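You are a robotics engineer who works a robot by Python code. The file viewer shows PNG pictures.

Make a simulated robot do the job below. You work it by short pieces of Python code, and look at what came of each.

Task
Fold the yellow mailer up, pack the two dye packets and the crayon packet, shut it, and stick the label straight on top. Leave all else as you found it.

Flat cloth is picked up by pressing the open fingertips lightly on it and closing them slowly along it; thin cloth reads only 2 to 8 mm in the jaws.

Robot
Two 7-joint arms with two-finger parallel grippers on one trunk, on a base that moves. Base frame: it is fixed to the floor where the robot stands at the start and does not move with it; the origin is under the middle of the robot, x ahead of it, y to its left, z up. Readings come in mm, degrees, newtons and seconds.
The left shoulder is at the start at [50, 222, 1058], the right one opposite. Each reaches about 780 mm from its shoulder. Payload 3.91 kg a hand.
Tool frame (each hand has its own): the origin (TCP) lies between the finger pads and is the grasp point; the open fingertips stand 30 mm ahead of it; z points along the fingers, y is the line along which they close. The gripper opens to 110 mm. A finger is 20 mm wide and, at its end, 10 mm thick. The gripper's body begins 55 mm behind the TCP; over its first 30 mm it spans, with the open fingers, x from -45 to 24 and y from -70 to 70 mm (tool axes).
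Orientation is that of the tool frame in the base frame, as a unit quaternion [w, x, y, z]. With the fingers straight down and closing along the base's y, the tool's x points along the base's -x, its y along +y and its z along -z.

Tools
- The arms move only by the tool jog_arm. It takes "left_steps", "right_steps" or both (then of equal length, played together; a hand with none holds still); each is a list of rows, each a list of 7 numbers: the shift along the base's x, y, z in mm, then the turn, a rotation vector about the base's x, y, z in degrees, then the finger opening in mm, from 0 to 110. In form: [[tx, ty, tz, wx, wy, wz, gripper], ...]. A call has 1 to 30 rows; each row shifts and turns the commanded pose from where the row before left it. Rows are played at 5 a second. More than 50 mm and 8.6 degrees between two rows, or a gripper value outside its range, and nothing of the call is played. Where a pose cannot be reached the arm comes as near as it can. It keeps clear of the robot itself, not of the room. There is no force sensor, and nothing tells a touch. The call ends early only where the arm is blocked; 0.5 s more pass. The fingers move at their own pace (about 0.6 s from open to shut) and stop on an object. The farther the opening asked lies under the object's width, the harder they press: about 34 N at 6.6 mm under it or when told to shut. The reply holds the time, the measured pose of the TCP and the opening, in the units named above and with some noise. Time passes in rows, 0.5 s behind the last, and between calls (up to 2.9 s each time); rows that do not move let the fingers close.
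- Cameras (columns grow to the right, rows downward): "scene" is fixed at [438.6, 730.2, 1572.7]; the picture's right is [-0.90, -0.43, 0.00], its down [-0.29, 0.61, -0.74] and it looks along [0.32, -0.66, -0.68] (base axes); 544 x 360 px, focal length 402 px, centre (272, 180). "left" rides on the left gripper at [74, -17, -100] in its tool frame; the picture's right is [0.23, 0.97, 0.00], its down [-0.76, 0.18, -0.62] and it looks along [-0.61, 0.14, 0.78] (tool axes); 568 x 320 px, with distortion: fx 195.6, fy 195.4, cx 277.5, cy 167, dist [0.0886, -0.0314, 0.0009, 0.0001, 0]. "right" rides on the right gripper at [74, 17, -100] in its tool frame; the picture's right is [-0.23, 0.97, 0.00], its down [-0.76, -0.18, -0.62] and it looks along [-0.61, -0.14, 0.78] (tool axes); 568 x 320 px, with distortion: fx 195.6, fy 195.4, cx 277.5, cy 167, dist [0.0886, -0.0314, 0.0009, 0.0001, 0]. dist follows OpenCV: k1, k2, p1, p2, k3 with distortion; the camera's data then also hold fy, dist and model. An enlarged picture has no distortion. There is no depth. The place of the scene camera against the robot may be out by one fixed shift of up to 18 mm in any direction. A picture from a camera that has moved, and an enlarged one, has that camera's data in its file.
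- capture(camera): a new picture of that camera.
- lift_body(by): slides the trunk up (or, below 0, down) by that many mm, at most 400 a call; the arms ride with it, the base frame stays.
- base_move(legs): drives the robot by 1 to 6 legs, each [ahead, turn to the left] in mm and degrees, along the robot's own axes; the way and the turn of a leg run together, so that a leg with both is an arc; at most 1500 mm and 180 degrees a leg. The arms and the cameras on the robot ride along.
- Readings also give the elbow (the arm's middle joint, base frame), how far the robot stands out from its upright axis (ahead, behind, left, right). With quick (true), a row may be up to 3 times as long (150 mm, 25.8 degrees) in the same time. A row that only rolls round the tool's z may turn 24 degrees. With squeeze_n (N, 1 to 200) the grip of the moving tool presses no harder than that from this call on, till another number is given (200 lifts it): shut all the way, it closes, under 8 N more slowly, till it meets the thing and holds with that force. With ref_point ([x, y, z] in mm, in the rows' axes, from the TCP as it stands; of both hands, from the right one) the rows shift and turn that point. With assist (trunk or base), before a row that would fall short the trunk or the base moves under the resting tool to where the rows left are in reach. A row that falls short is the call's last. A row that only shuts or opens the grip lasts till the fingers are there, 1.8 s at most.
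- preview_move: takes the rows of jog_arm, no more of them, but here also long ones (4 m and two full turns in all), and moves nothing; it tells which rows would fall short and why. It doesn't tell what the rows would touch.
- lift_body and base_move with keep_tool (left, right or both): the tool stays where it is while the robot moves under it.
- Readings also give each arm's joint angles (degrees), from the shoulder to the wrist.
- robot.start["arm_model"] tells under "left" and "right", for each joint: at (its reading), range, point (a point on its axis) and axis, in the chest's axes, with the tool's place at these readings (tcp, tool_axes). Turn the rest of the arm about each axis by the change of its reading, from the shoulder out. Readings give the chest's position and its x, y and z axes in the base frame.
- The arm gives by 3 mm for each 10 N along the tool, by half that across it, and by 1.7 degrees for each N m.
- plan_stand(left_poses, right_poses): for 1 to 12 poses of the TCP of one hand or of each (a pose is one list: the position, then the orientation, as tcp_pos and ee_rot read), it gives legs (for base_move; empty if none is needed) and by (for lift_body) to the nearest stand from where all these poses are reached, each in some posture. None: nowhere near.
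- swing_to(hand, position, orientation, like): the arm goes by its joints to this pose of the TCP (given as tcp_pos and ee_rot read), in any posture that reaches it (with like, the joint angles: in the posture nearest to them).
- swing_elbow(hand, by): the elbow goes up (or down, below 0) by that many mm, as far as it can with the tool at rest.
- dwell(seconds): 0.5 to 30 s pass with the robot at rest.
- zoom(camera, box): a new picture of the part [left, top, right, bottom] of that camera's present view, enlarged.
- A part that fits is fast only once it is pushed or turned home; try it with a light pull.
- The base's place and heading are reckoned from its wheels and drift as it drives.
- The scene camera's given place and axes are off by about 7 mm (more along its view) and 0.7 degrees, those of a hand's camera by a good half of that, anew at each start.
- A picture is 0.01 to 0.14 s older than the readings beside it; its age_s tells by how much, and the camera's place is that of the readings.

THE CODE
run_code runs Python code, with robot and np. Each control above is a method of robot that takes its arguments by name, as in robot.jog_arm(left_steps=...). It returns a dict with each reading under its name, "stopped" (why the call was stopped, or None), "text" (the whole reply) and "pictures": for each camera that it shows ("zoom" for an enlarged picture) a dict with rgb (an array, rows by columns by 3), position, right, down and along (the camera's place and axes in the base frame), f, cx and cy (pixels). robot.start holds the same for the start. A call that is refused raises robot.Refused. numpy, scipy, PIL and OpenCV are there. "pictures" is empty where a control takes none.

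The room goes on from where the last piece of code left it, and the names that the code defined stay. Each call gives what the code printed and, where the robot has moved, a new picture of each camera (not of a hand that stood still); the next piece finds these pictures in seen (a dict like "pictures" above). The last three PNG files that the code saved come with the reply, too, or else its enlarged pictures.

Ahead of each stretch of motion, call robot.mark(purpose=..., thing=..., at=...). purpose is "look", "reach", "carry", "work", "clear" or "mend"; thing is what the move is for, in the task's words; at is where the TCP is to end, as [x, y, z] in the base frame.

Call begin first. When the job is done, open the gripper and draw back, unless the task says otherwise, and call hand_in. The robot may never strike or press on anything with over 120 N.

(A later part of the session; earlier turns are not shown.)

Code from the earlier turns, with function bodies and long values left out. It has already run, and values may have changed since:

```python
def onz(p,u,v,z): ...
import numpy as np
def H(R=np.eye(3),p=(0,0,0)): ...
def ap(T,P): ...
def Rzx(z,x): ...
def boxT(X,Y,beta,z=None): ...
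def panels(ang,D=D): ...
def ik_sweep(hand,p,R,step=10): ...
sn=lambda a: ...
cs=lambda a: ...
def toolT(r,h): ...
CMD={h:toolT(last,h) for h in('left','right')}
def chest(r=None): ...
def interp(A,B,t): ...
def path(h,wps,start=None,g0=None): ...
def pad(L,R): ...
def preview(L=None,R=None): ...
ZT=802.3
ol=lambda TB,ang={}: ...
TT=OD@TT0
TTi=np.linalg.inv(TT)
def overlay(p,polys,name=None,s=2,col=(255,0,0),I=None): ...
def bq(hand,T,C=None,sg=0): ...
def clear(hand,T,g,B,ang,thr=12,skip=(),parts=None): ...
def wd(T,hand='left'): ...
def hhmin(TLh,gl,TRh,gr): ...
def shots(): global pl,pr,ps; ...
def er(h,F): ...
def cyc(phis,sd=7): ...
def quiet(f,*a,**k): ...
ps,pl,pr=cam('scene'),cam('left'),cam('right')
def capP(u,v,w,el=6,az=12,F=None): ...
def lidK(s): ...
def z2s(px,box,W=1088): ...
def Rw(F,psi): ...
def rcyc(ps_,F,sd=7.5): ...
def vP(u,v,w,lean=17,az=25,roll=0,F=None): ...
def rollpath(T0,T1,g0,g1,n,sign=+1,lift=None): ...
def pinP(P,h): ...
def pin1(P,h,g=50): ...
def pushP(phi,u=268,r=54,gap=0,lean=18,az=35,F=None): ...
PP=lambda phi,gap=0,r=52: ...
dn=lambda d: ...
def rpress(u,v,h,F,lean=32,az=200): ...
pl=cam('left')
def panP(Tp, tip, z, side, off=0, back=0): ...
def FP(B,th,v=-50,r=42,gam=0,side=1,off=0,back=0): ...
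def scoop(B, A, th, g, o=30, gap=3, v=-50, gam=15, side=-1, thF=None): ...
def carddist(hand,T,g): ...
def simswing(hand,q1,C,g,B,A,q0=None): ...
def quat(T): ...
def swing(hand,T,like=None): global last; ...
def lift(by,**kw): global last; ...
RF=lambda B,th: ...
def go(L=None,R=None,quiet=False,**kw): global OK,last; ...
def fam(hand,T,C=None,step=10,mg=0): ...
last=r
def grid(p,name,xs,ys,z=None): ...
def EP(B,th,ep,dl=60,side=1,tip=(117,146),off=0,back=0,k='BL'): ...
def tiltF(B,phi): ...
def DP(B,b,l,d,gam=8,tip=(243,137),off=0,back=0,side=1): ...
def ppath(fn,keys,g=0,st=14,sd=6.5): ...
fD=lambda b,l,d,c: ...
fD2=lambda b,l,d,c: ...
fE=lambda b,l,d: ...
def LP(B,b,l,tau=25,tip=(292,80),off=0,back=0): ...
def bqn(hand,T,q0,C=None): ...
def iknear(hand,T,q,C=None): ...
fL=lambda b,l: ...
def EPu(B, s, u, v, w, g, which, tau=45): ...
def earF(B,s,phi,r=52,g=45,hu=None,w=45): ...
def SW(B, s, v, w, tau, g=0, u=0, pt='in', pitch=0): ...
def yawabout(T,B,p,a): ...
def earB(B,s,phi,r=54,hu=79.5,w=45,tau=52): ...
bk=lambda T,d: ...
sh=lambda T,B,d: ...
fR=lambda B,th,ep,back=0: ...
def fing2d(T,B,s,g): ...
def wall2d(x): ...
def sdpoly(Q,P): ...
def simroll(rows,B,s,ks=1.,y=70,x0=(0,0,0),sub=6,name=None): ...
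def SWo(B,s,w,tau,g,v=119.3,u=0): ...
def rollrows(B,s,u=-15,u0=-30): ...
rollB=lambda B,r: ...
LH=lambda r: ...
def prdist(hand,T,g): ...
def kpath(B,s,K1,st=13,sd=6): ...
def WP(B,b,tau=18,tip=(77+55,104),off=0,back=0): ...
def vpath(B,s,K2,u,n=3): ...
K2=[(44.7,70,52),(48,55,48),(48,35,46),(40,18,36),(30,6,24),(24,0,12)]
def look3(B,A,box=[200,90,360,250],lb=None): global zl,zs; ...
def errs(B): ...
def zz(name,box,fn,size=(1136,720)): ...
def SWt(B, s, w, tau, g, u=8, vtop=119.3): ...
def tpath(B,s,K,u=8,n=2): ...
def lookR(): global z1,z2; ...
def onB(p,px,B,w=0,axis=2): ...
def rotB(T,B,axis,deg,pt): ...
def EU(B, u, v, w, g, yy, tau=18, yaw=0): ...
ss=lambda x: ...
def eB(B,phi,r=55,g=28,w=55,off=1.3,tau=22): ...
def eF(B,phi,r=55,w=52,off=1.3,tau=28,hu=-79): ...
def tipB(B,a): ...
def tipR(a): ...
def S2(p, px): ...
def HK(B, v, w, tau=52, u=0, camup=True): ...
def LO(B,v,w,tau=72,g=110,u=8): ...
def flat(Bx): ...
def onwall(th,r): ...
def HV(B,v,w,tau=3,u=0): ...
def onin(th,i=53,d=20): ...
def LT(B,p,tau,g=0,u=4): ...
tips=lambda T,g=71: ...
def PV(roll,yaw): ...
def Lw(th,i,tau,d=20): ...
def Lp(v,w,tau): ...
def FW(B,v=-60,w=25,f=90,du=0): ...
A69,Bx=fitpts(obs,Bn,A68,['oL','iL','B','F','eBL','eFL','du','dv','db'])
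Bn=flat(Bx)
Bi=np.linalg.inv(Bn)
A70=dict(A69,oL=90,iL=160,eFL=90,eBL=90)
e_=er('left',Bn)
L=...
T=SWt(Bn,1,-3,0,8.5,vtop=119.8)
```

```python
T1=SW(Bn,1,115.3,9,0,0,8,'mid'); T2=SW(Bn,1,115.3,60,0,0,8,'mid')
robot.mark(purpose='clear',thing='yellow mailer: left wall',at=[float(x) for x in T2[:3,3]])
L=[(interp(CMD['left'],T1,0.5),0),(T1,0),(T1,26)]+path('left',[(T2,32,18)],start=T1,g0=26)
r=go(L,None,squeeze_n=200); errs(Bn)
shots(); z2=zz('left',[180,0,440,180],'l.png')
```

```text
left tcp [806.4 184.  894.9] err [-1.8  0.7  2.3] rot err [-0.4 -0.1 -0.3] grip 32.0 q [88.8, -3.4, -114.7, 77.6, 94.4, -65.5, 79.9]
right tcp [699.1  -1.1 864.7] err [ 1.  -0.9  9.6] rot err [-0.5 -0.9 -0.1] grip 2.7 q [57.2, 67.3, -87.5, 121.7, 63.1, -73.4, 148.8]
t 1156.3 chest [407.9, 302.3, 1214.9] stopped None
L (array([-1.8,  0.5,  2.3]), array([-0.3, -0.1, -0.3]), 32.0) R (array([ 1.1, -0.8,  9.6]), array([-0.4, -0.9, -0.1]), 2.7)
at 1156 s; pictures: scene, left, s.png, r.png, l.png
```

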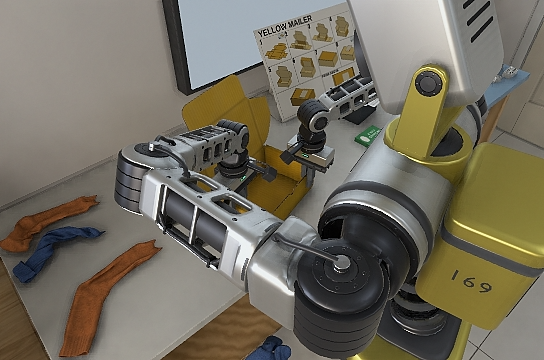

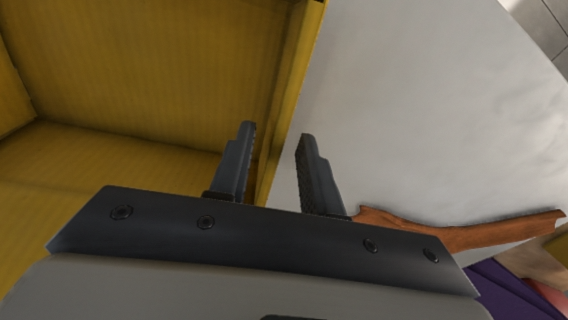

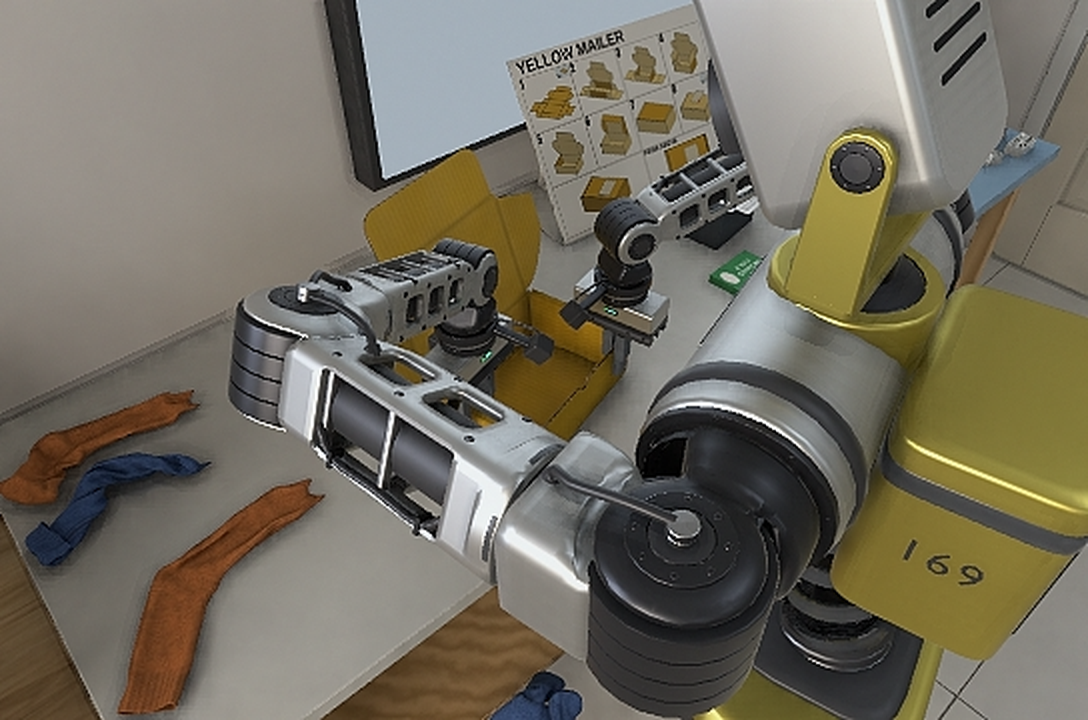

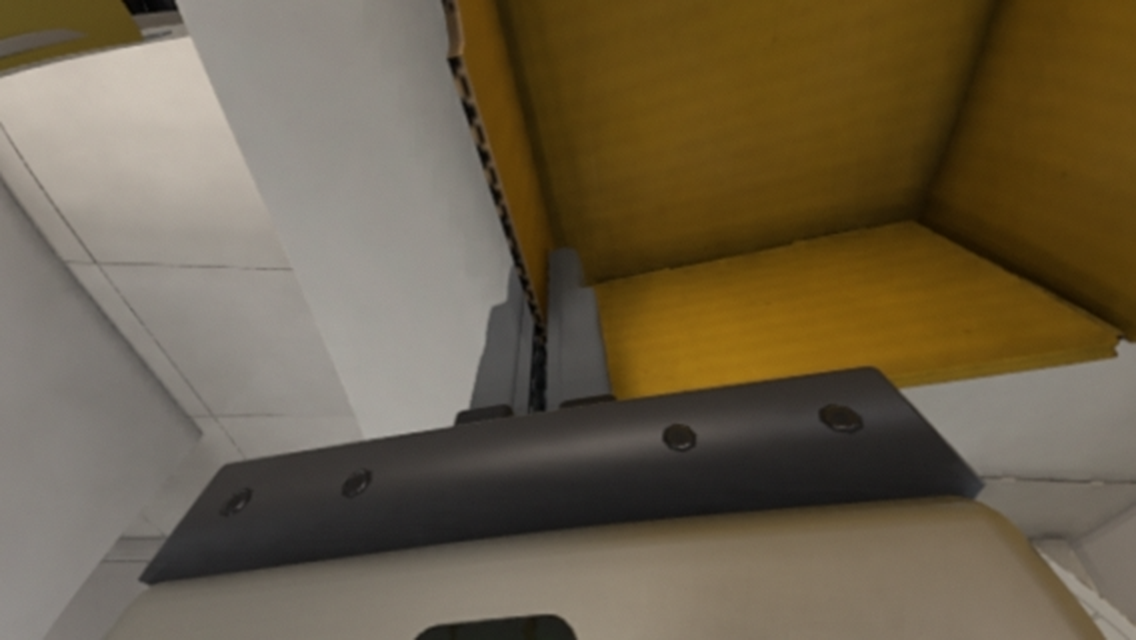

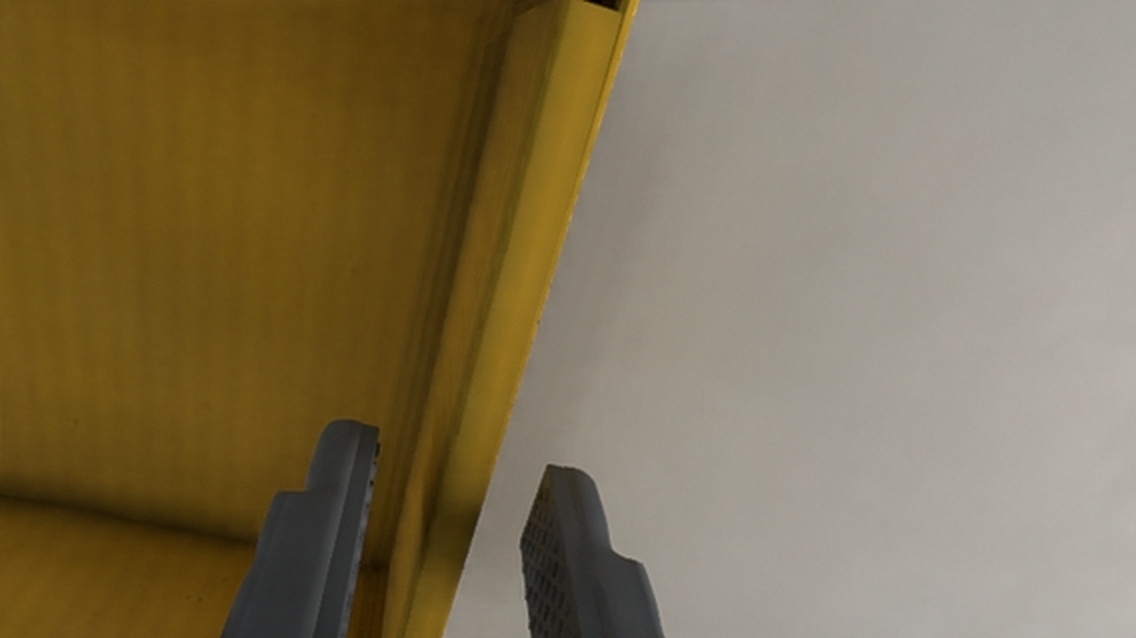

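```python
A71=dict(A70,oL=90,iL=180,B=87,F=89,lid=-16)
def LF(B,al,b=87): return B@panels({'B':b,'lid':al+90-b})['lid'][0]     # al: lid angle from the vertical, + = closing
def AL(al,**k): return dict(A71,lid=al+90-A71['B'],**k)
def VG(B,al,sd,phi,s0=75,d=42,g=47,de=20,ga=35):
    P=np.array([155.5+s0,sd*(108.5+d*cs(phi)+1.3*sn(phi)),d*sn(phi)-1.3*cs(phi)])
    f=np.array([-sn(ga),-sd*cs(ga)*cs(de),cs(ga)*sn(de)]); c=np.array([0,sd*sn(de),cs(de)]); x=np.cross(c,f); x*=np.sign(x[0])
    k=9-8*ss((phi-50)/35)
    return LF(B,al)@H(Rzx(f,x),P-c*(g/2+k)-x*9-f*29)
def TP(B,al,psi,sd=1,d=40,dep=14,flip=1):
    Tt=B@panels({'B':87,'lid':al+3,'tk':psi})['tk'][0]
    return Tt@H(Rzx(np.array([0,-sd,0.]),np.array([flip*1.,0,0])),np.array([305+d,sd*(103.5-dep+30),0]))
for X,Y,ya in [(701,361,15),(690,430,15),(680,490,15),(665,470,10)]:
    B_=boxT(X,Y,ya,ZT+1.3); print(X,Y,ya)
    for h,sd in(('left',1),('right',-1)):
        print(' ',h,[(lambda a,b:(a and a[0],b and b[0]))(bq(h,T,sg=-1),bq(h,T,sg=1)) for T in (VG(B_,-18,sd,0),VG(B_,-8,sd,97),VG(B_,25,sd,97),VG(B_,52,sd,97))],[round(wd(T,h)) for T in (VG(B_,-18,sd,0),VG(B_,-8,sd,97))])
    for fl in(1,-1): print('  tuck',fl,[(lambda a,b:(a and a[0],b and b[0]))(bq('left',T,sg=-1),bq('left',T,sg=1)) for T in [TP(B_,-12,p,flip=fl) for p in (0,60,120)]])
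```

```text
701 361 15
  left [(None, None), (31, 31), (25, 30), (32, 29)] [621, 547]
  right [(None, None), (10, 11), (25, 37), (33, 27)] [669, 574]
  tuck 1 [(28, 30), (31, 27), (30, 28)]
  tuck -1 [(28, 30), (31, 28), (22, 28)]
690 430 15
  left [(None, None), (26, 29), (28, 35), (29, 31)] [622, 541]
  right [(None, None), (18, 22), (32, 26), (34, 29)] [650, 557]
  tuck 1 [(32, 24), (34, 32), (34, 34)]
  tuck -1 [(32, 24), (34, 34), (20, 34)]
680 490 15
  left [(None, None), (31, 25), (31, 30), (26, 26)] [628, 542]
  right [(None, None), (24, 27), (28, 33), (35, 36)] [639, 548]
  tuck 1 [(26, 31), (28, 28), (28, 30)]
  tuck -1 [(26, 31), (28, 29), (18, 30)]
665 470 10
  left [(None, None), (25, 27), (32, 32), (28, 28)] [634, 547]
  right [(None, None), (28, 35), (30, 27), (29, 29)] [604, 513]
  tuck 1 [(28, 33), (29, 29), (29, 32)]
  tuck -1 [(28, 33), (29, 31), (15, 32)]
at 1156 s; pictures: none, as the robot has not moved
```

```python
def mg2(h,T): 
    a,b=bq(h,T,sg=-1),bq(h,T,sg=1); return (a and a[0],b and b[0])
for X,Y,ya in [(680,490,15),(655,480,12),(655,520,14)]:
    B_=boxT(X,Y,ya,ZT+1.3); print(X,Y,ya,np.round(ap(TTi@B_,(-78,119,0))))
    for de,ga in((10,20),(10,35),(6,10)):
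      for h,sd in(('left',1),('right',-1)):
        Ts=(sh(VG(B_,-18,sd,0,de=de,ga=ga),B_,[10,0,0]),VG(B_,-8,sd,97,de=de,ga=ga),VG(B_,25,sd,97,de=de,ga=ga),VG(B_,52,sd,97,de=de,ga=ga))
        print(' ',de,ga,h,[mg2(h,T) for T in Ts],[round(wd(T,h)) for T in Ts])
```

```text
680 490 15 [574. 585. 804.]
  10 20 left [(None, None), (26, 32), (25, 28), (25, 27)] [617, 528, 454, 422]
  10 20 right [(None, None), (26, 34), (24, 29), (34, 26)] [635, 541, 470, 439]
  10 35 left [(None, None), (33, 33), (30, 27), (24, 24)] [609, 513, 412, 369]
  10 35 right [(None, None), (25, 36), (24, 30), (33, 33)] [623, 521, 423, 382]
  6 10 left [(None, None), (26, 31), (31, 26), (31, 29)] [608, 526, 477, 459]
  6 10 right [(None, None), (26, 33), (30, 27), (30, 28)] [629, 542, 494, 478]
655 480 12 [554. 580. 804.]
  10 20 left [(None, None), (28, 32), (27, 28), (27, 27)] [607, 517, 444, 413]
  10 20 right [(None, None), (28, 34), (26, 28), (24, 28)] [599, 505, 435, 407]
  10 35 left [(None, None), (25, 33), (32, 27), (31, 31)] [599, 501, 400, 359]
  10 35 right [(10, 10), (26, 34), (28, 26), (29, 29)] [586, 485, 387, 350]
  6 10 left [(None, None), (27, 31), (32, 26), (33, 24)] [600, 516, 468, 451]
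  6 10 right [(None, None), (27, 34), (31, 25), (31, 26)] [594, 507, 461, 446]
655 520 14 [551. 617. 804.]
  10 20 left [(None, None), (24, 29), (33, 24), (34, 30)] [612, 521, 448, 417]
  10 20 right [(None, None), (31, 25), (29, 32), (29, 25)] [606, 513, 442, 412]
  10 35 left [(None, None), (31, 30), (38, 38), (32, 32)] [603, 503, 403, 362]
  10 35 right [(None, None), (28, 25), (33, 33), (29, 30)] [595, 495, 396, 356]
  6 10 left [(None, None), (33, 29), (29, 32), (28, 26)] [605, 520, 472, 455]
  6 10 right [(None, None), (30, 25), (25, 28), (25, 28)] [600, 514, 467, 451]
at 1156 s; pictures: none, as the robot has not moved
```

```python
def TP(B,al,psi,d=36,dep=18,tl=25,back=0,tk0=0):
    Tt=B@panels({'B':A71['B'],'lid':al+90-A71['B'],'tk':psi})['tk'][0]
    z=np.array([-sn(tl),-cs(tl),0]); x=np.array([cs(tl),-sn(tl),0])
    return Tt@H(Rzx(z,x),np.array([305+d,103.5-dep,0])-z*(30+back))
Bg=boxT(682,440,15,ZT+1.3)
print('R',bqn('right',FW(Bg,-80,31),last['right_joint angles']))
for p in (0,30,60,90,110,125,135):
    T=TP(Bg,-18,p); print(p,bq('left',T,sg=-1),clear('left',T,3,Bg,AL(-18,tk=p),14,skip=('tk',)),round(hhmin(T,3,FW(Bg,-80,31),3)))
Tpre=TP(Bg,-18,0,back=45); print(bq('left',Tpre,sg=-1))
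Tl1=sh(CMD['left'],Bn,[0,8,42]); Tm=sh(interp(Tl1,Tpre,0.45),Bg,[-45,45,0])
L=path('left',[(Tl1,32,22),(Tm,32,45,8.4),(Tpre,32,45,8.4)])
Tn=toolT(last,'right'); rel=Bi@Tn; rel=Bi@FW(Bn,-80,25+9)
TRa=sh(CMD['right'],Bn,[0,0,8]); TRb=Bg@Bi@TRa
R=[(interp(CMD['right'],TRa,0.5),0),(TRa,0)]+[(interp(TRa,TRb,s_),0) for s_ in (0.08,0.25,0.5,0.75,0.92,1)]+[(sh(TRb,Bg,[0,0,-2]),0)]
L_,R_,n=pad(L,R)
for (a,ga),(b,gb) in zip(L_,R_):
    Bt=b@np.linalg.inv(TRa)@Bn; Bt[2,3]=Bn[2,3]; c=clear('left',a,ga,Bt,AL(-18),22)
    print(round(hhmin(a,ga,b,3)),c,end=' | ')
preview(L,R)
```

```text
R (18, [36, 48, -62, 121, 54, -93, 153])
0 (34, [71, 21, -66, 58, 129, -71, 124]) [] 193
30 (36, [72, 34, -75, 83, 127, -46, 107]) [] 179
60 (34, [75, 42, -88, 98, 130, -20, 80]) [] 157
90 (31, [87, 41, -116, 103, -105, -19, -68]) [] 144
110 (31, [80, 40, -115, 99, -105, -30, -92]) [('body', 'dL', 5)] 138
125 (32, [75, 37, -115, 93, -111, -39, -101]) [('body', 'dL', 0)] 136
135 (33, [72, 35, -114, 88, -116, -45, -107]) [('f+', 'lid', 11), ('body', 'dL', 0)] 136
(30, [74, 26, -67, 57, 133, -75, 122])
44 [('f+', 'oL', 18), ('f+', 'sL', 18), ('f-', 'eBL', 17), ('f-', 'oL', 14), ('f-', 'sL', 8), ('f-', 'iL', 8)] | 47 [] | 63 [] | 77 [] | 90 [] | 88 [] | 89 [('body', 'lid', 20), ('body', 'tk', 20)] | 97 [('body', 'lid', 14), ('body', 'dL', 16), ('body', 'tk', 15)] | 110 [('body', 'dL', 22)] | 123 [] | 134 [] | 143 [] | 154 [('f-', 'dL', 20)] | 168 [('f-', 'lid', 17), ('f-', 'dL', 15), ('f-', 'tk', 18)] | 185 [('f-', 'tk', 11)] | 199 [('f-', 'tk', 16)] | 216 [] | preview 17 rows: every row is in reach
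at 1156 s; pictures: scene
```

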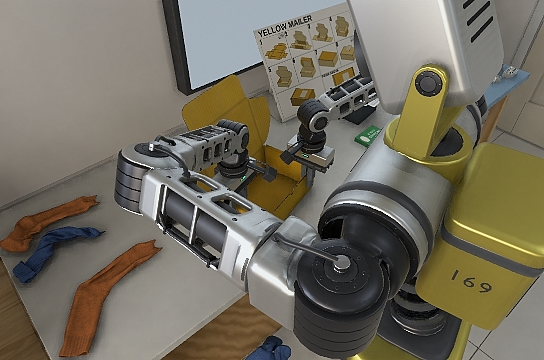

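```python
def wristtrack(hand,Ts,q0,C=None):
    q=np.array(q0,float); C=chest() if C is None else C
    for T in Ts:
        Tl=np.linalg.inv(C)@T; o=ik_sweep(hand,Tl[:3,3],Tl[:3,:3],4)
        if not o: print('none'); continue
        m,q,e=min(o,key=lambda k:np.abs((k[1]-q)*np.array([2,2,2,1,1,1,1])).sum()-0.3*min(k[0],20)); print(int(m),q.round().astype(int).tolist(),end=' ')
    print()
for tl in (12,25,38):
    print('tl',tl,[(p,clear('left',TP(Bg,-18,p,tl=tl),3,Bg,AL(-18,tk=p),10,skip=('tk',))) for p in (100,110,120)])
    Ts=[TP(Bg,-18,p,tl=tl) for p in range(0,121,15)]
    wristtrack('left',Ts,[71,21,-66,58,129,-71,124])
    LL=[L[1],L[5],L[9],L[13],(TP(Bg,-18,0,tl=tl,back=45),32)]+[(TP(Bg,-18,p,tl=tl),3) for p in list(range(0,121,10))+list(range(110,49,-10))]
    preview(LL)
```

```text
tl 12 [(100, [('body', 'dL', 0)]), (110, [('body', 'dL', 0)]), (120, [('body', 'dL', 0)])]
24 [65, 24, -64, 61, 140, -64, 115] 27 [63, 28, -63, 70, 137, -57, 105] 29 [60, 31, -63, 77, 134, -51, 93] 31 [57, 34, -62, 83, 133, -46, 79] 31 [54, 36, -61, 87, 133, -41, 64] 28 [51, 37, -61, 90, 135, -37, 45] 23 [48, 37, -61, 90, 140, -35, 24] 16 [46, 36, -62, 89, 147, -34, 1] 9 [44, 35, -62, 86, 155, -37, -23] 
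preview 25 rows: every row is in reach
tl 25 [(100, []), (110, [('body', 'dL', 5)]), (120, [('body', 'dL', 0)])]
36 [70, 21, -64, 58, 127, -72, 124] 42 [67, 27, -63, 72, 121, -62, 119] 49 [64, 31, -62, 83, 115, -53, 112] 52 [59, 35, -61, 92, 108, -44, 105] 45 [54, 38, -60, 98, 102, -35, 95] 41 [49, 39, -60, 102, 99, -27, 81] 40 [44, 40, -60, 103, 105, -19, 57] 39 [37, 37, -56, 101, 124, -17, 19] 17 [32, 34, -52, 96, 146, -21, -21] 
preview 25 rows: every row is in reach
tl 38 [(100, []), (110, []), (120, [('body', 'dL', 8)])]
34 [77, 16, -67, 52, 120, -80, 129] 43 [74, 24, -66, 71, 112, -68, 129] 43 [70, 30, -65, 86, 101, -58, 128] 44 [65, 35, -64, 98, 88, -48, 128] 37 [59, 38, -64, 107, 72, -39, 128] 32 [53, 40, -64, 112, 53, -30, 128] 31 [46, 41, -65, 113, 30, -19, 132] 32 [36, 39, -61, 110, 2, -9, 140] 33 [24, 31, -49, 103, -20, 5, 139] 
preview 25 rows: every row is in reach
at 1156 s; pictures: scene
```

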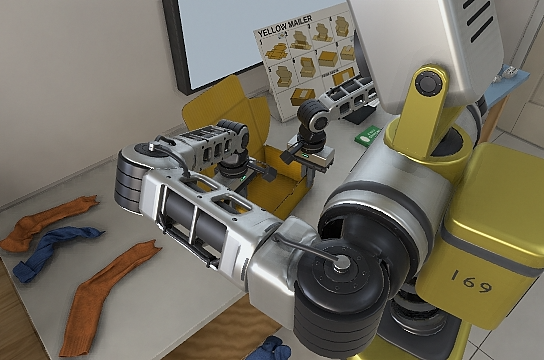

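```python
TL_=36
Tpre=TP(Bg,-18,0,tl=TL_,back=50); Tm=sh(interp(Tl1,Tpre,0.45),Bg,[-55,50,0])
L=path('left',[(Tl1,32,22),(Tm,32,45,8.4),(Tpre,34,45,8.4)])
L_,R_,n=pad(L,R); mn=[]
for (a,ga),(b,gb) in list(zip(L_,R_))[1:]:
    Bt=b@np.linalg.inv(TRa)@Bn; Bt[2,3]=Bn[2,3]; mn+=[c for c in clear('left',a,ga,Bt,AL(-18),14)]
print(mn,len(L)); preview(L,R)
robot.mark(purpose='reach',thing='yellow mailer: tuck flap, to crease it',at=[float(x) for x in Tpre[:3,3]])
r=go(L,R); Bn=Bg; Bi=np.linalg.inv(Bn); errs(Bn)
shots(); z1=zz('scene',[110,70,330,290],'s.png'); overlay(pl,ol(Bn,AL(-18)),'l.png'); overlay(pr,ol(Bn,AL(-18)),'r.png')
```

```text
[('f-', 'tk', 11)] 16
preview 16 rows: every row is in reach
left tcp [ 969.9  280.7 1102.2] err [0.7 1.  0. ] rot err [ 0.1 -0.2  0.1] grip 33.3 q [88.4, 22.2, -87.5, 50.2, 142.5, -78.1, 120.6]
right tcp [710.4  78.5 865.1] err [ 0.4 -2.1  4. ] rot err [-0.5 -0.5 -0.1] grip 2.7 q [57.8, 52.6, -87.8, 121.8, 60.3, -81.0, 162.3]
t 1160.1 chest [408.7, 302.1, 1214.3] stopped None
L (array([0.5, 1. , 0. ]), array([ 0.1, -0.1,  0.1]), 33.3) R (array([ 0.6, -2.1,  4. ]), array([-0.5, -0.5, -0.1]), 2.7)
at 1160 s; pictures: scene, right, left, s.png, l.png, r.png
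```

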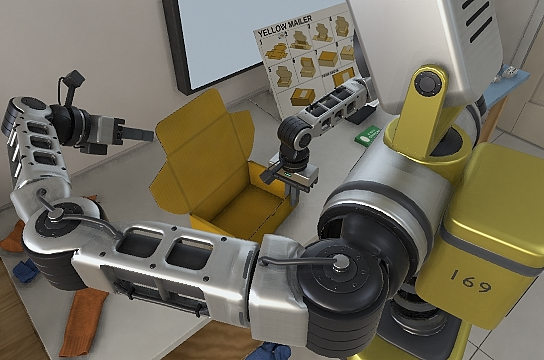

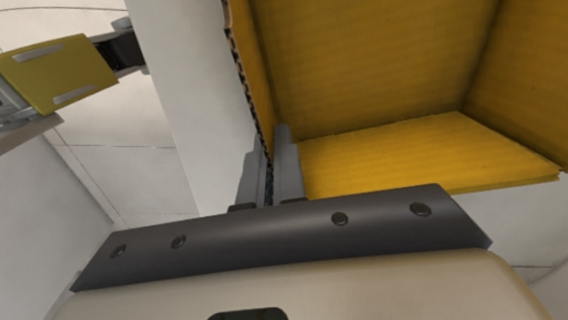

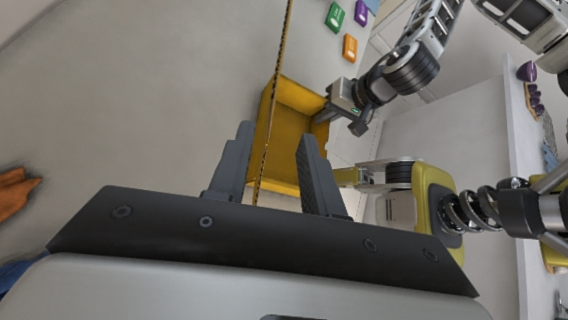

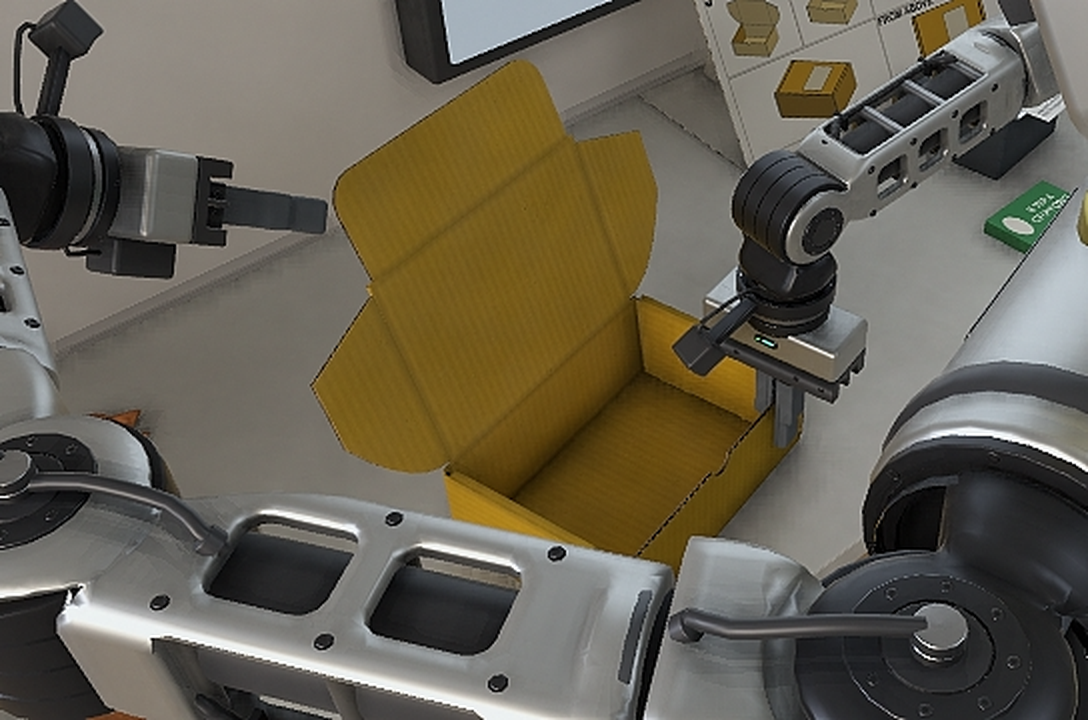

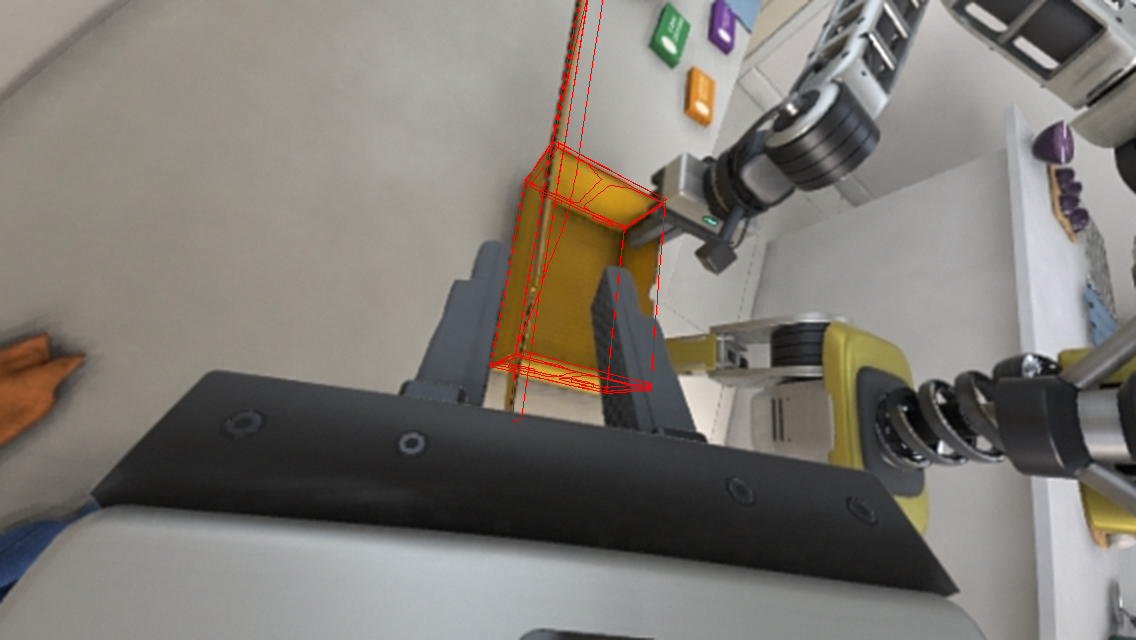

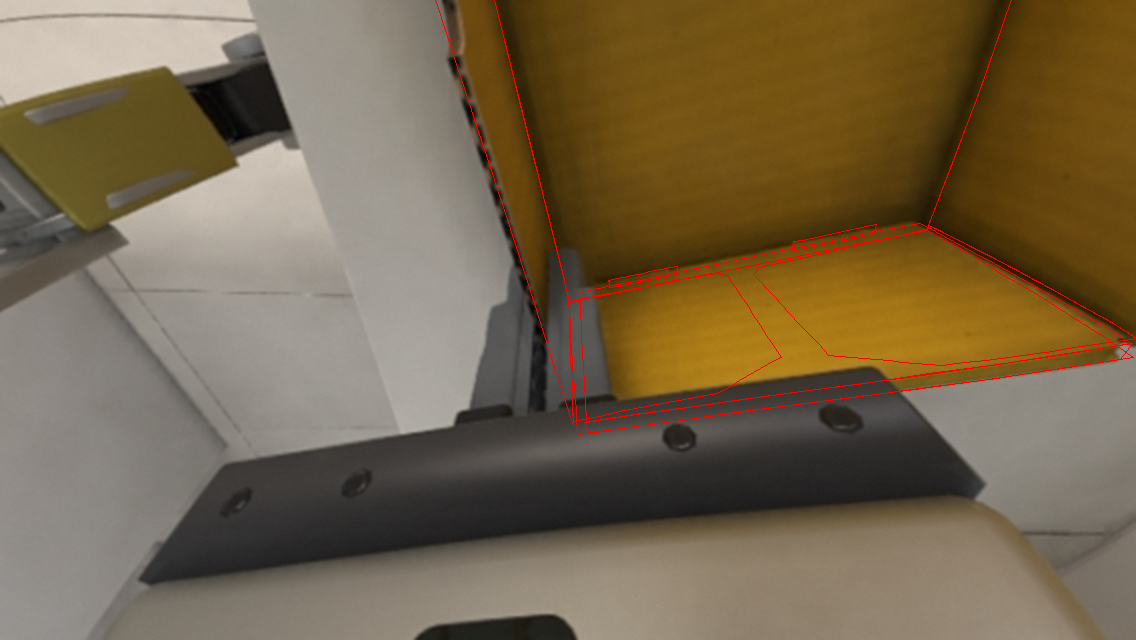

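```python
Tk=lambda p,**k:TP(Bn,-18,p,tl=TL_,**k)
L=path('left',[(Tk(0),30,20)])+[(Tk(0),0)]+[(Tk(p),0) for p in np.linspace(0,120,16)[1:]]
Lb=[(Tk(p),0) for p in np.linspace(120,56,9)[1:]]
preview(L+Lb)
robot.mark(purpose='work',thing='yellow mailer: crease the tuck flap',at=[float(x) for x in Tk(120)[:3,3]])
r=go(L); errs(Bn)
shots(); z1=zz('scene',[110,70,330,290],'s.png'); overlay(pl,ol(Bn,AL(-18,tk=120)),'l.png')
```

```text
preview 27 rows: every row is in reach
left tcp [ 885.5  250.6 1013.1] err [-1.1  1.   1.1] rot err [ 0.   0.2 -0.4] grip 1.8 q [27.7, 33.8, -53.7, 102.2, -4.1, 6.9, 126.8]
right tcp [711.8  78.8 865.2] err [ 1.8 -1.8  4.1] rot err [-0.4 -0.2 -0.5] grip 2.7 q [57.8, 52.4, -87.7, 121.4, 60.5, -80.9, 162.5]
t 1164.9 chest [408.8, 302.4, 1214.8] stopped None
L (array([-1.2,  0.9,  1.1]), array([ 0. ,  0.2, -0.4]), 1.8) R (array([ 2. , -1.6,  4.1]), array([-0.4, -0.3, -0.5]), 2.7)
at 1165 s; pictures: scene, left, r.png, s.png, l.png
```

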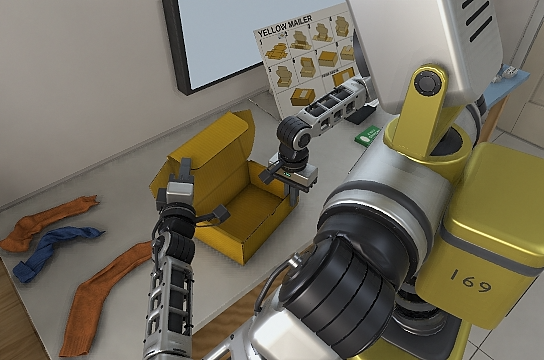

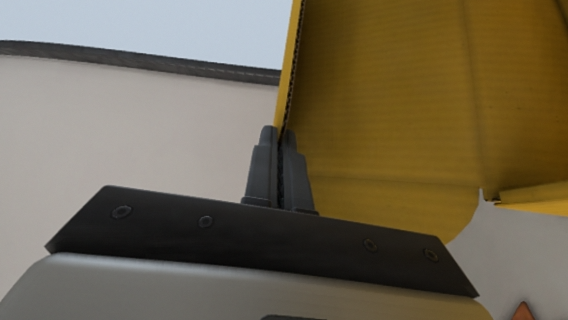

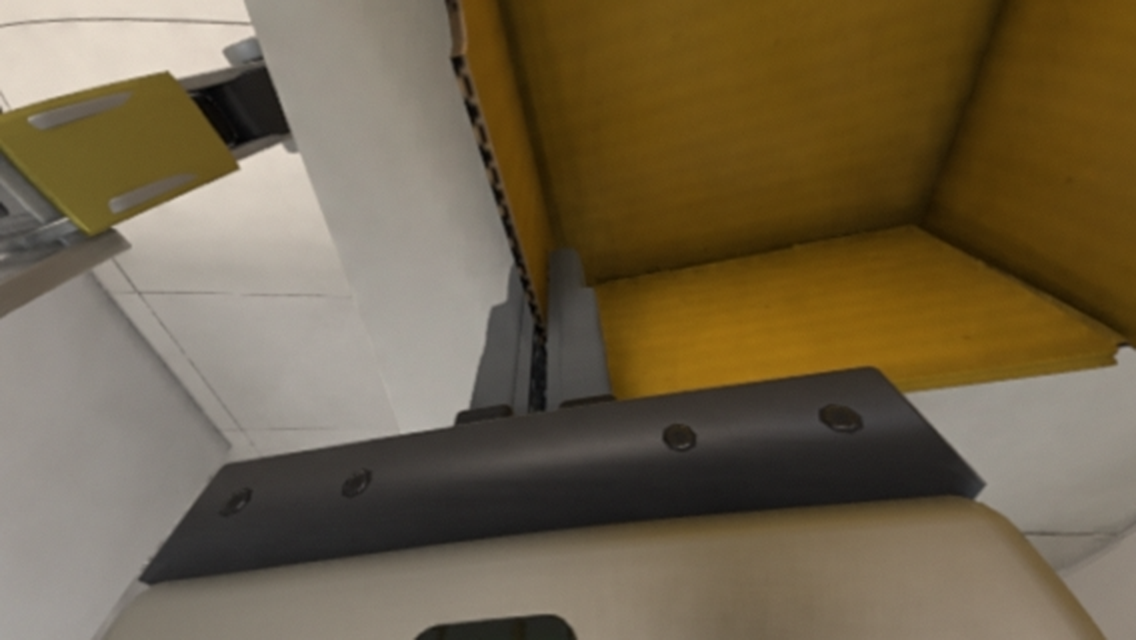

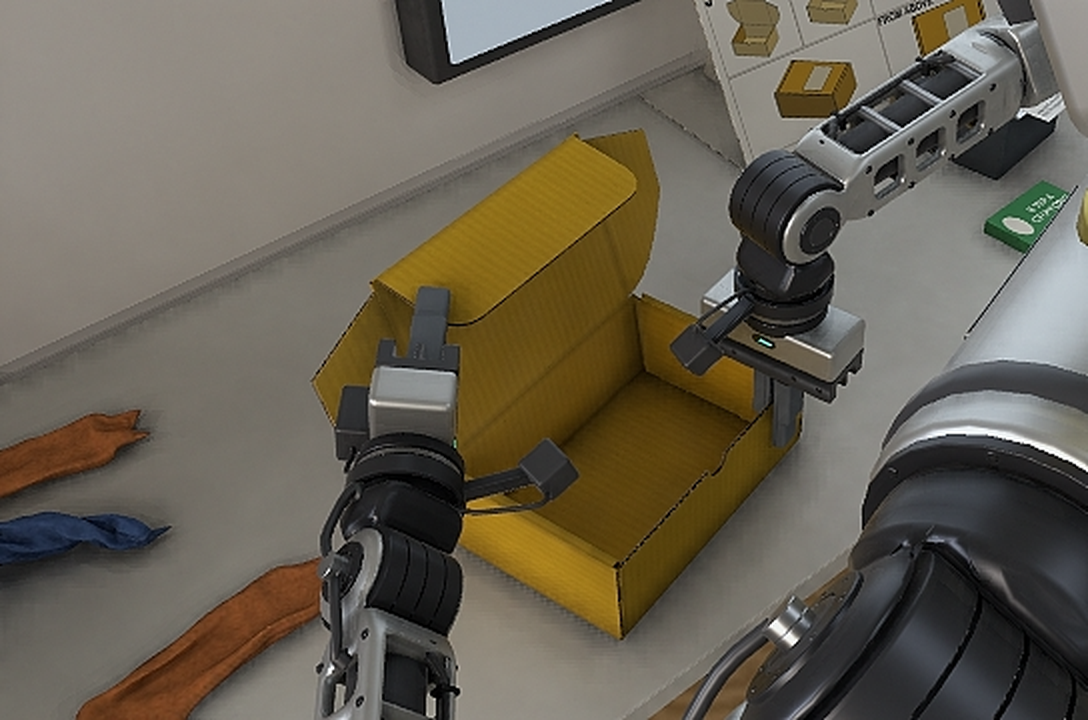

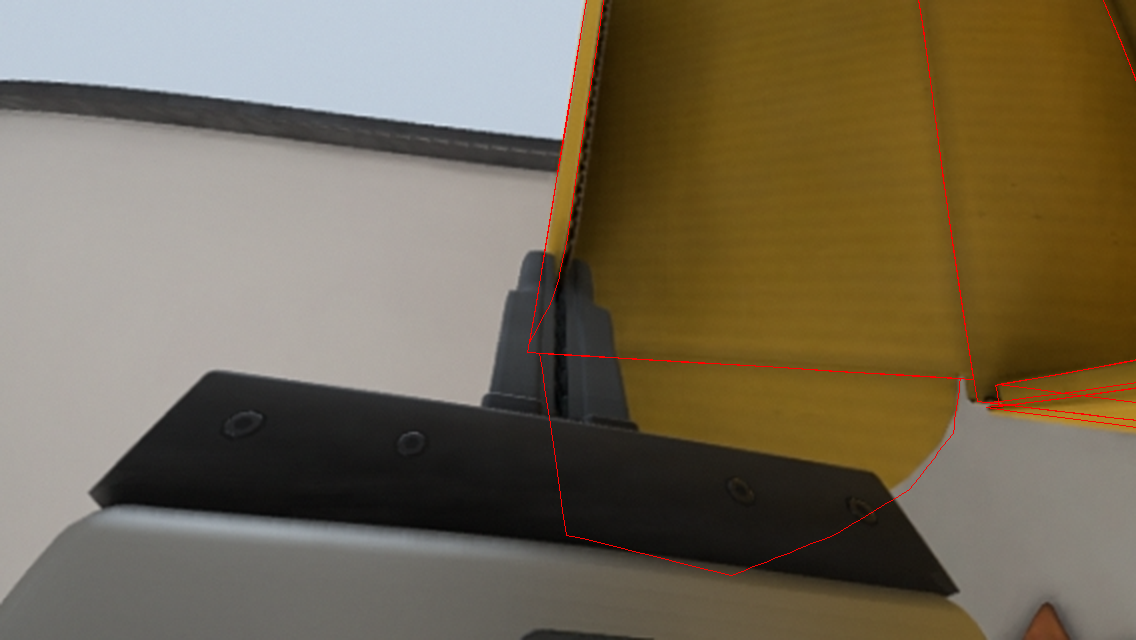

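```python
def DT(X,Y,Z,yaw,camleft=True):   # fingers down, closing line along table direction yaw; Z = fingertip height
    x=np.array([-sn(yaw),cs(yaw),0])*(1 if camleft else -1)
    return TT@H(Rzx(np.array([0,0,-1.]),x),np.array([X,Y,Z+30.]))
def DBx(B,u,v,w,yaw=0,camleft=True): 
    return B@H(Rzx(np.array([0,0,-1.]),np.array([-sn(yaw),cs(yaw),0])*(1 if camleft else -1)),np.array([u,v,w+30.]))
PK={'orange':(593,-10,14.6),'purple':(599,-199,12.5),'green':(684.5,-65,3)}
qR=last['right_joint angles']
for k,(X,Y,ya) in PK.items(): print(k,[bq('right',DT(X,Y,ZT+h,ya),sg=-1) for h in (3,110)])
for v_ in (45,-45,0):
    for ya in (0,10): print(v_,ya,[bq('right',DBx(Bn,5,v_,w_,ya),sg=-1) for w_ in (5,110)])
z2=zz('scene',[340,110,400,160],'a.png')
```

```text
orange [(29, [-36, 117, -40, 107, 113, -11, 88]), (26, [23, 121, -69, 117, 103, -42, 89])]
purple [(29, [34, 96, -95, 62, 135, -44, 39]), (25, [16, 112, -75, 73, 139, -50, 39])]
green [(28, [-38, 99, -14, 81, 113, -41, 85]), (27, [-16, 119, -40, 91, 134, -41, 75])]
45 0 [(20, [45, 20, -67, 92, 48, -94, 152]), (8, [116, 8, -139, 101, 115, -45, 161])]
45 10 [(25, [52, 22, -77, 92, 55, -89, 146]), (15, [110, 14, -131, 101, 106, -53, 155])]
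-45 0 [(24, [43, 35, -64, 99, 53, -91, 146]), (17, [64, 41, -74, 108, 71, -95, 155])]
-45 10 [(25, [71, 38, -101, 99, 70, -71, 147]), (24, [75, 42, -87, 108, 77, -87, 147])]
0 0 [(22, [44, 27, -66, 96, 51, -93, 149]), (12, [64, 32, -74, 105, 69, -97, 159])]
0 10 [(28, [52, 30, -76, 96, 57, -87, 144]), (20, [73, 34, -85, 105, 75, -89, 152])]
at 1165 s; pictures: a.png
```

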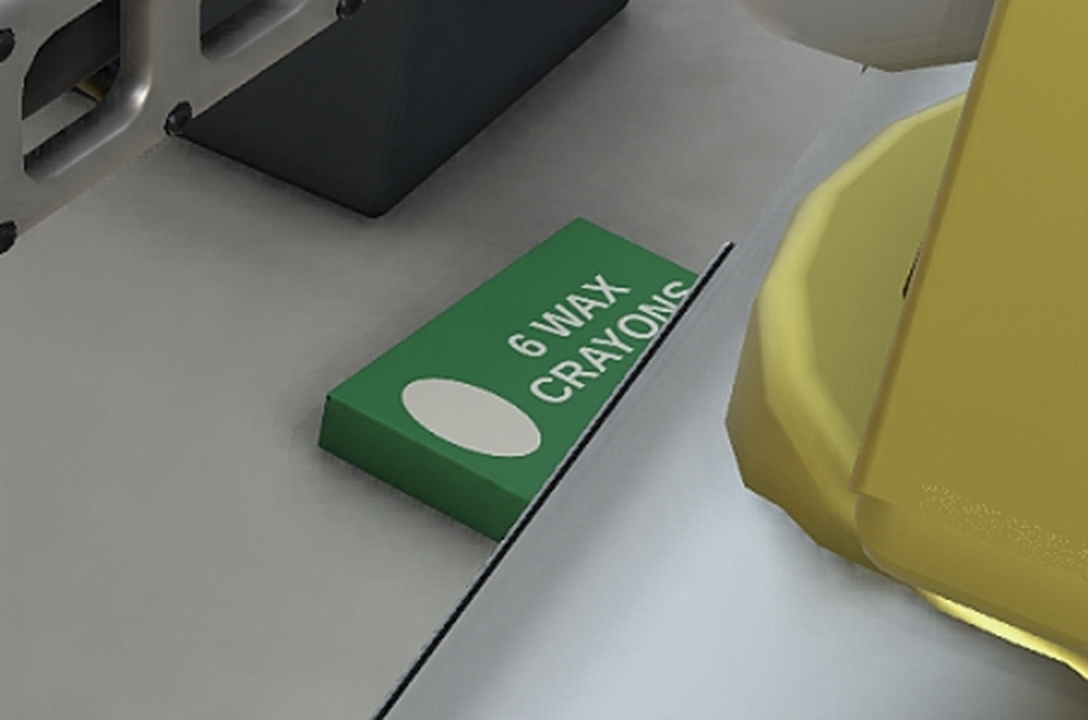

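```python
L=Lb+[(Tk(56),26)]+path('left',[(Tk(56,back=80),26,30)],start=Tk(56),g0=26)
TRc=CMD['right']; TRu=sh(TRc,Bn,[0,0,4]); X,Y,ya=PK['orange']
Th=DT(X,Y-8,ZT+75,ya)
R=[(TRc,0)]*len(Lb)+[(TRu,0),(TRu,26)]+path('right',[(sh(TRu,Bn,[0,0,68]),30,35),(sh(Th,TT,[10,120,35]),60,45),(Th,76,40)],start=TRu,g0=26)
preview(L,R)
robot.mark(purpose='reach',thing='orange dye packet',at=[float(x) for x in DT(X,Y,ZT+3,ya)[:3,3]])
r=go(L,R); errs(Bn)
shots(); z1=zz('scene',[110,70,330,290],'s.png'); overlay(pl,ol(Bn,AL(-18,tk=58)),'l.png')
```

```text
preview 22 rows: every row is in reach
left tcp [ 885.7  315.2 1103.9] err [0.3 0.2 1.4] rot err [0.1 0.  0.2] grip 25.9 q [90.4, 55.6, -95.4, 113.4, 106.5, -24.2, 115.4]
right tcp [ 540.3 -239.8  906.9] err [-1.8 -0.1  0.6] rot err [-0.1 -0.1  0.2] grip 76.1 q [58.0, 113.7, -95.1, 113.8, 87.7, -53.4, 91.1]
t 1170.4 chest [409.1, 302.0, 1217.1] stopped None
L (array([0.3, 0.3, 1.4]), array([0.1, 0.1, 0.2]), 25.9) R (array([-1.8, -0.4,  0.6]), array([-0.1, -0.1,  0.2]), 76.1)
at 1170 s; pictures: scene, right, left, r.png, s.png, l.png
```

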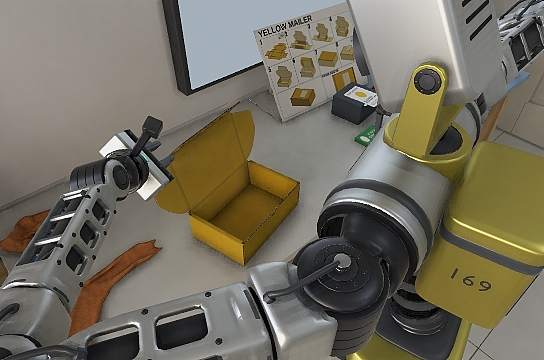

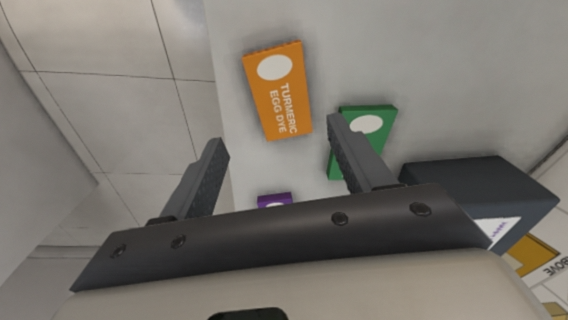

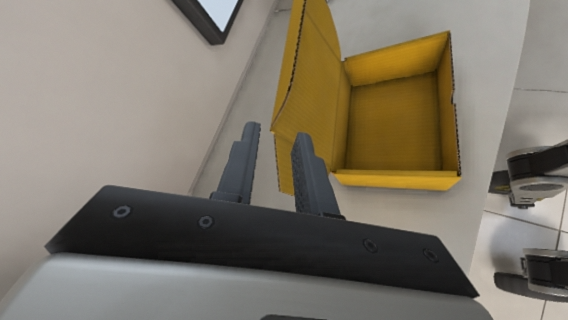

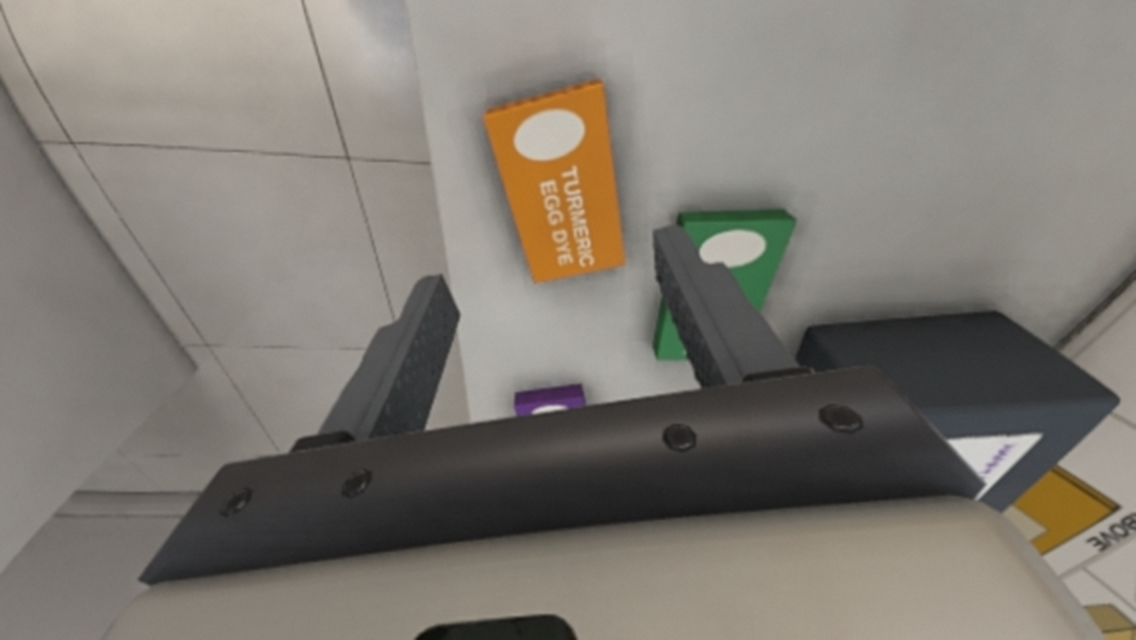

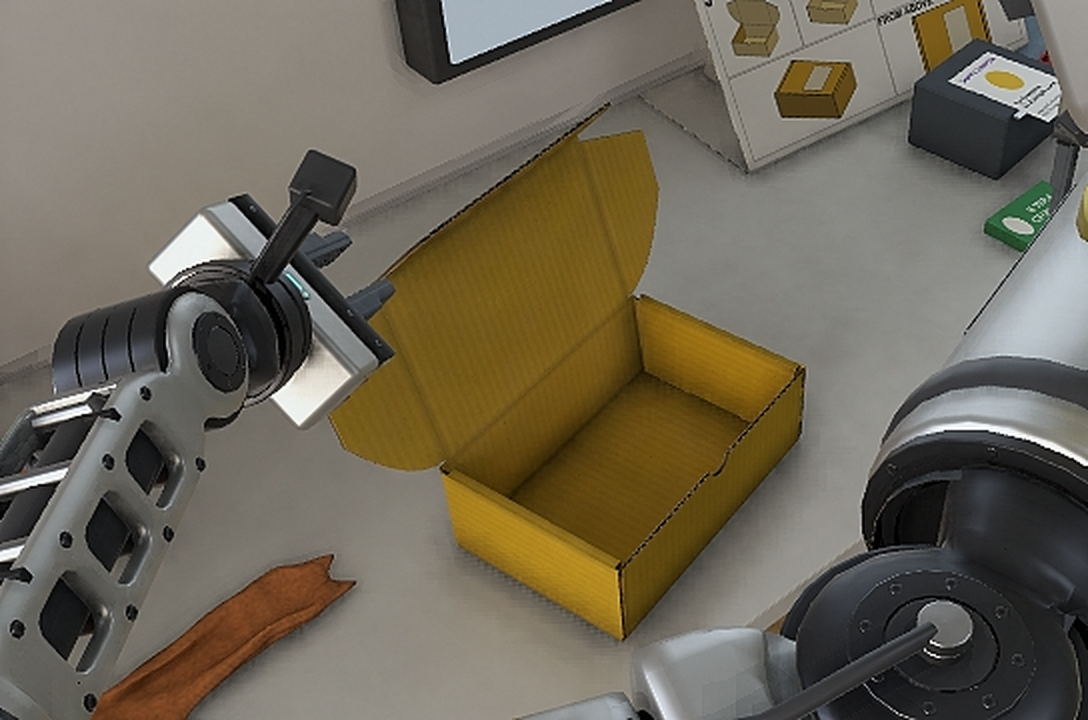

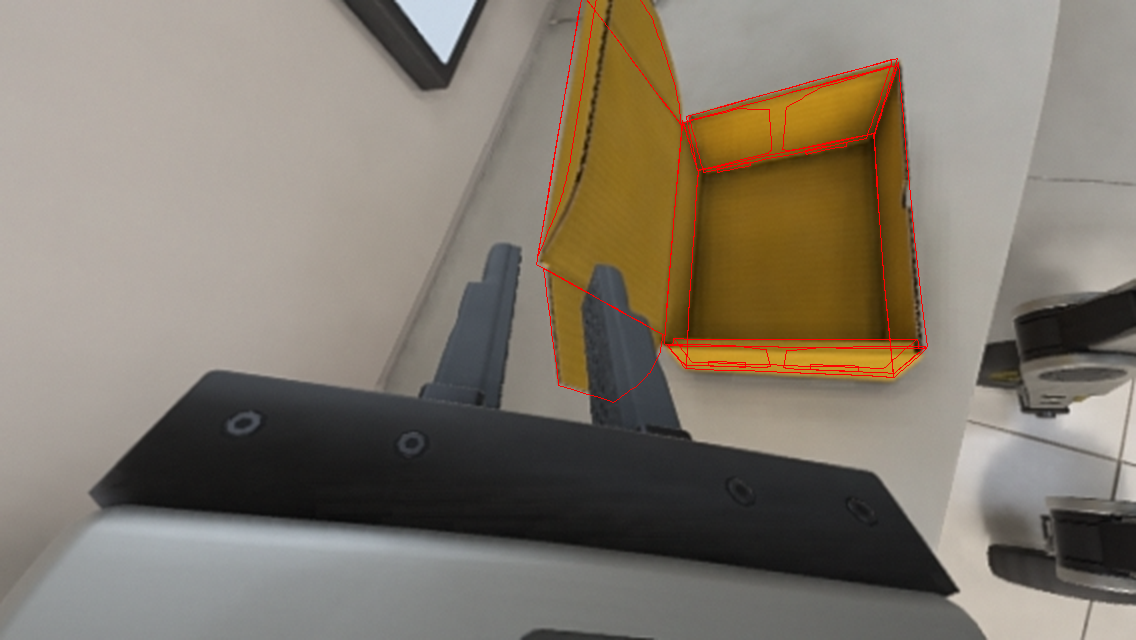

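```python
def onT(p,px,h): return ap(TTi,onz(p,px[0]/2,px[1]/2,ap(TT,(0,0,ZT+h))[2]))[:2]
z2=zz('right',[230,30,330,150],'a.png',(700,720)); z3=zz('right',[245,185,305,215],'b.png',(900,500))
for h in (12,16,20,24):
    P=np.array([onT(pr,p,h) for p in [(486,115),(602,84),(625,263),(535,282)]]); print(h,P.mean(0).round(1),np.linalg.norm(P-np.roll(P,1,0),axis=1).round(1),np.degrees(np.arctan2(*(P[1]-P[0]+P[2]-P[3])[::-1])).round(1),np.degrees(np.arctan2(*(P[0]-P[3]+P[1]-P[2])[::-1])).round(1))
for h in (0,): print('purple foot',onT(pr,(517,392),0),onT(pr,(583,384),0),'green foot',onT(pr,(680,212),0),onT(pr,(787,209),0))
for h in (16,20,24): print('purple top',h,onT(pr,(515,406),h),onT(pr,(586,399),h))
print('green top',[onT(pr,p,12).round(1) for p in [(679,223),(795,219),(658,359)]])
```

```text
12 [596.4 -13. ] [84.5 49.9 83.8 51.2] 15.2 105.0
16 [596.3 -11.5] [82.7 48.8 82.1 50.2] 15.2 105.0
20 [596.1 -10. ] [81.  47.8 80.3 49.1] 15.2 105.0
24 [595.9  -8.6] [79.2 46.7 78.6 48. ] 15.2 105.0
purple foot [ 569.2 -165.9] [ 618.7 -155.6] green foot [659.1 -22.4] [713.8 -19.8]
purple top 16 [ 568.9 -163.2] [ 619.7 -154.1]
purple top 20 [ 569.3 -158.5] [ 619.1 -149.6]
purple top 24 [ 569.8 -153.8] [ 618.4 -145.1]
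green top [array([655.8, -23.4]), array([712.5, -20.3]), array([ 664.7, -117.5])]
at 1170 s; pictures: a.png, b.png
```

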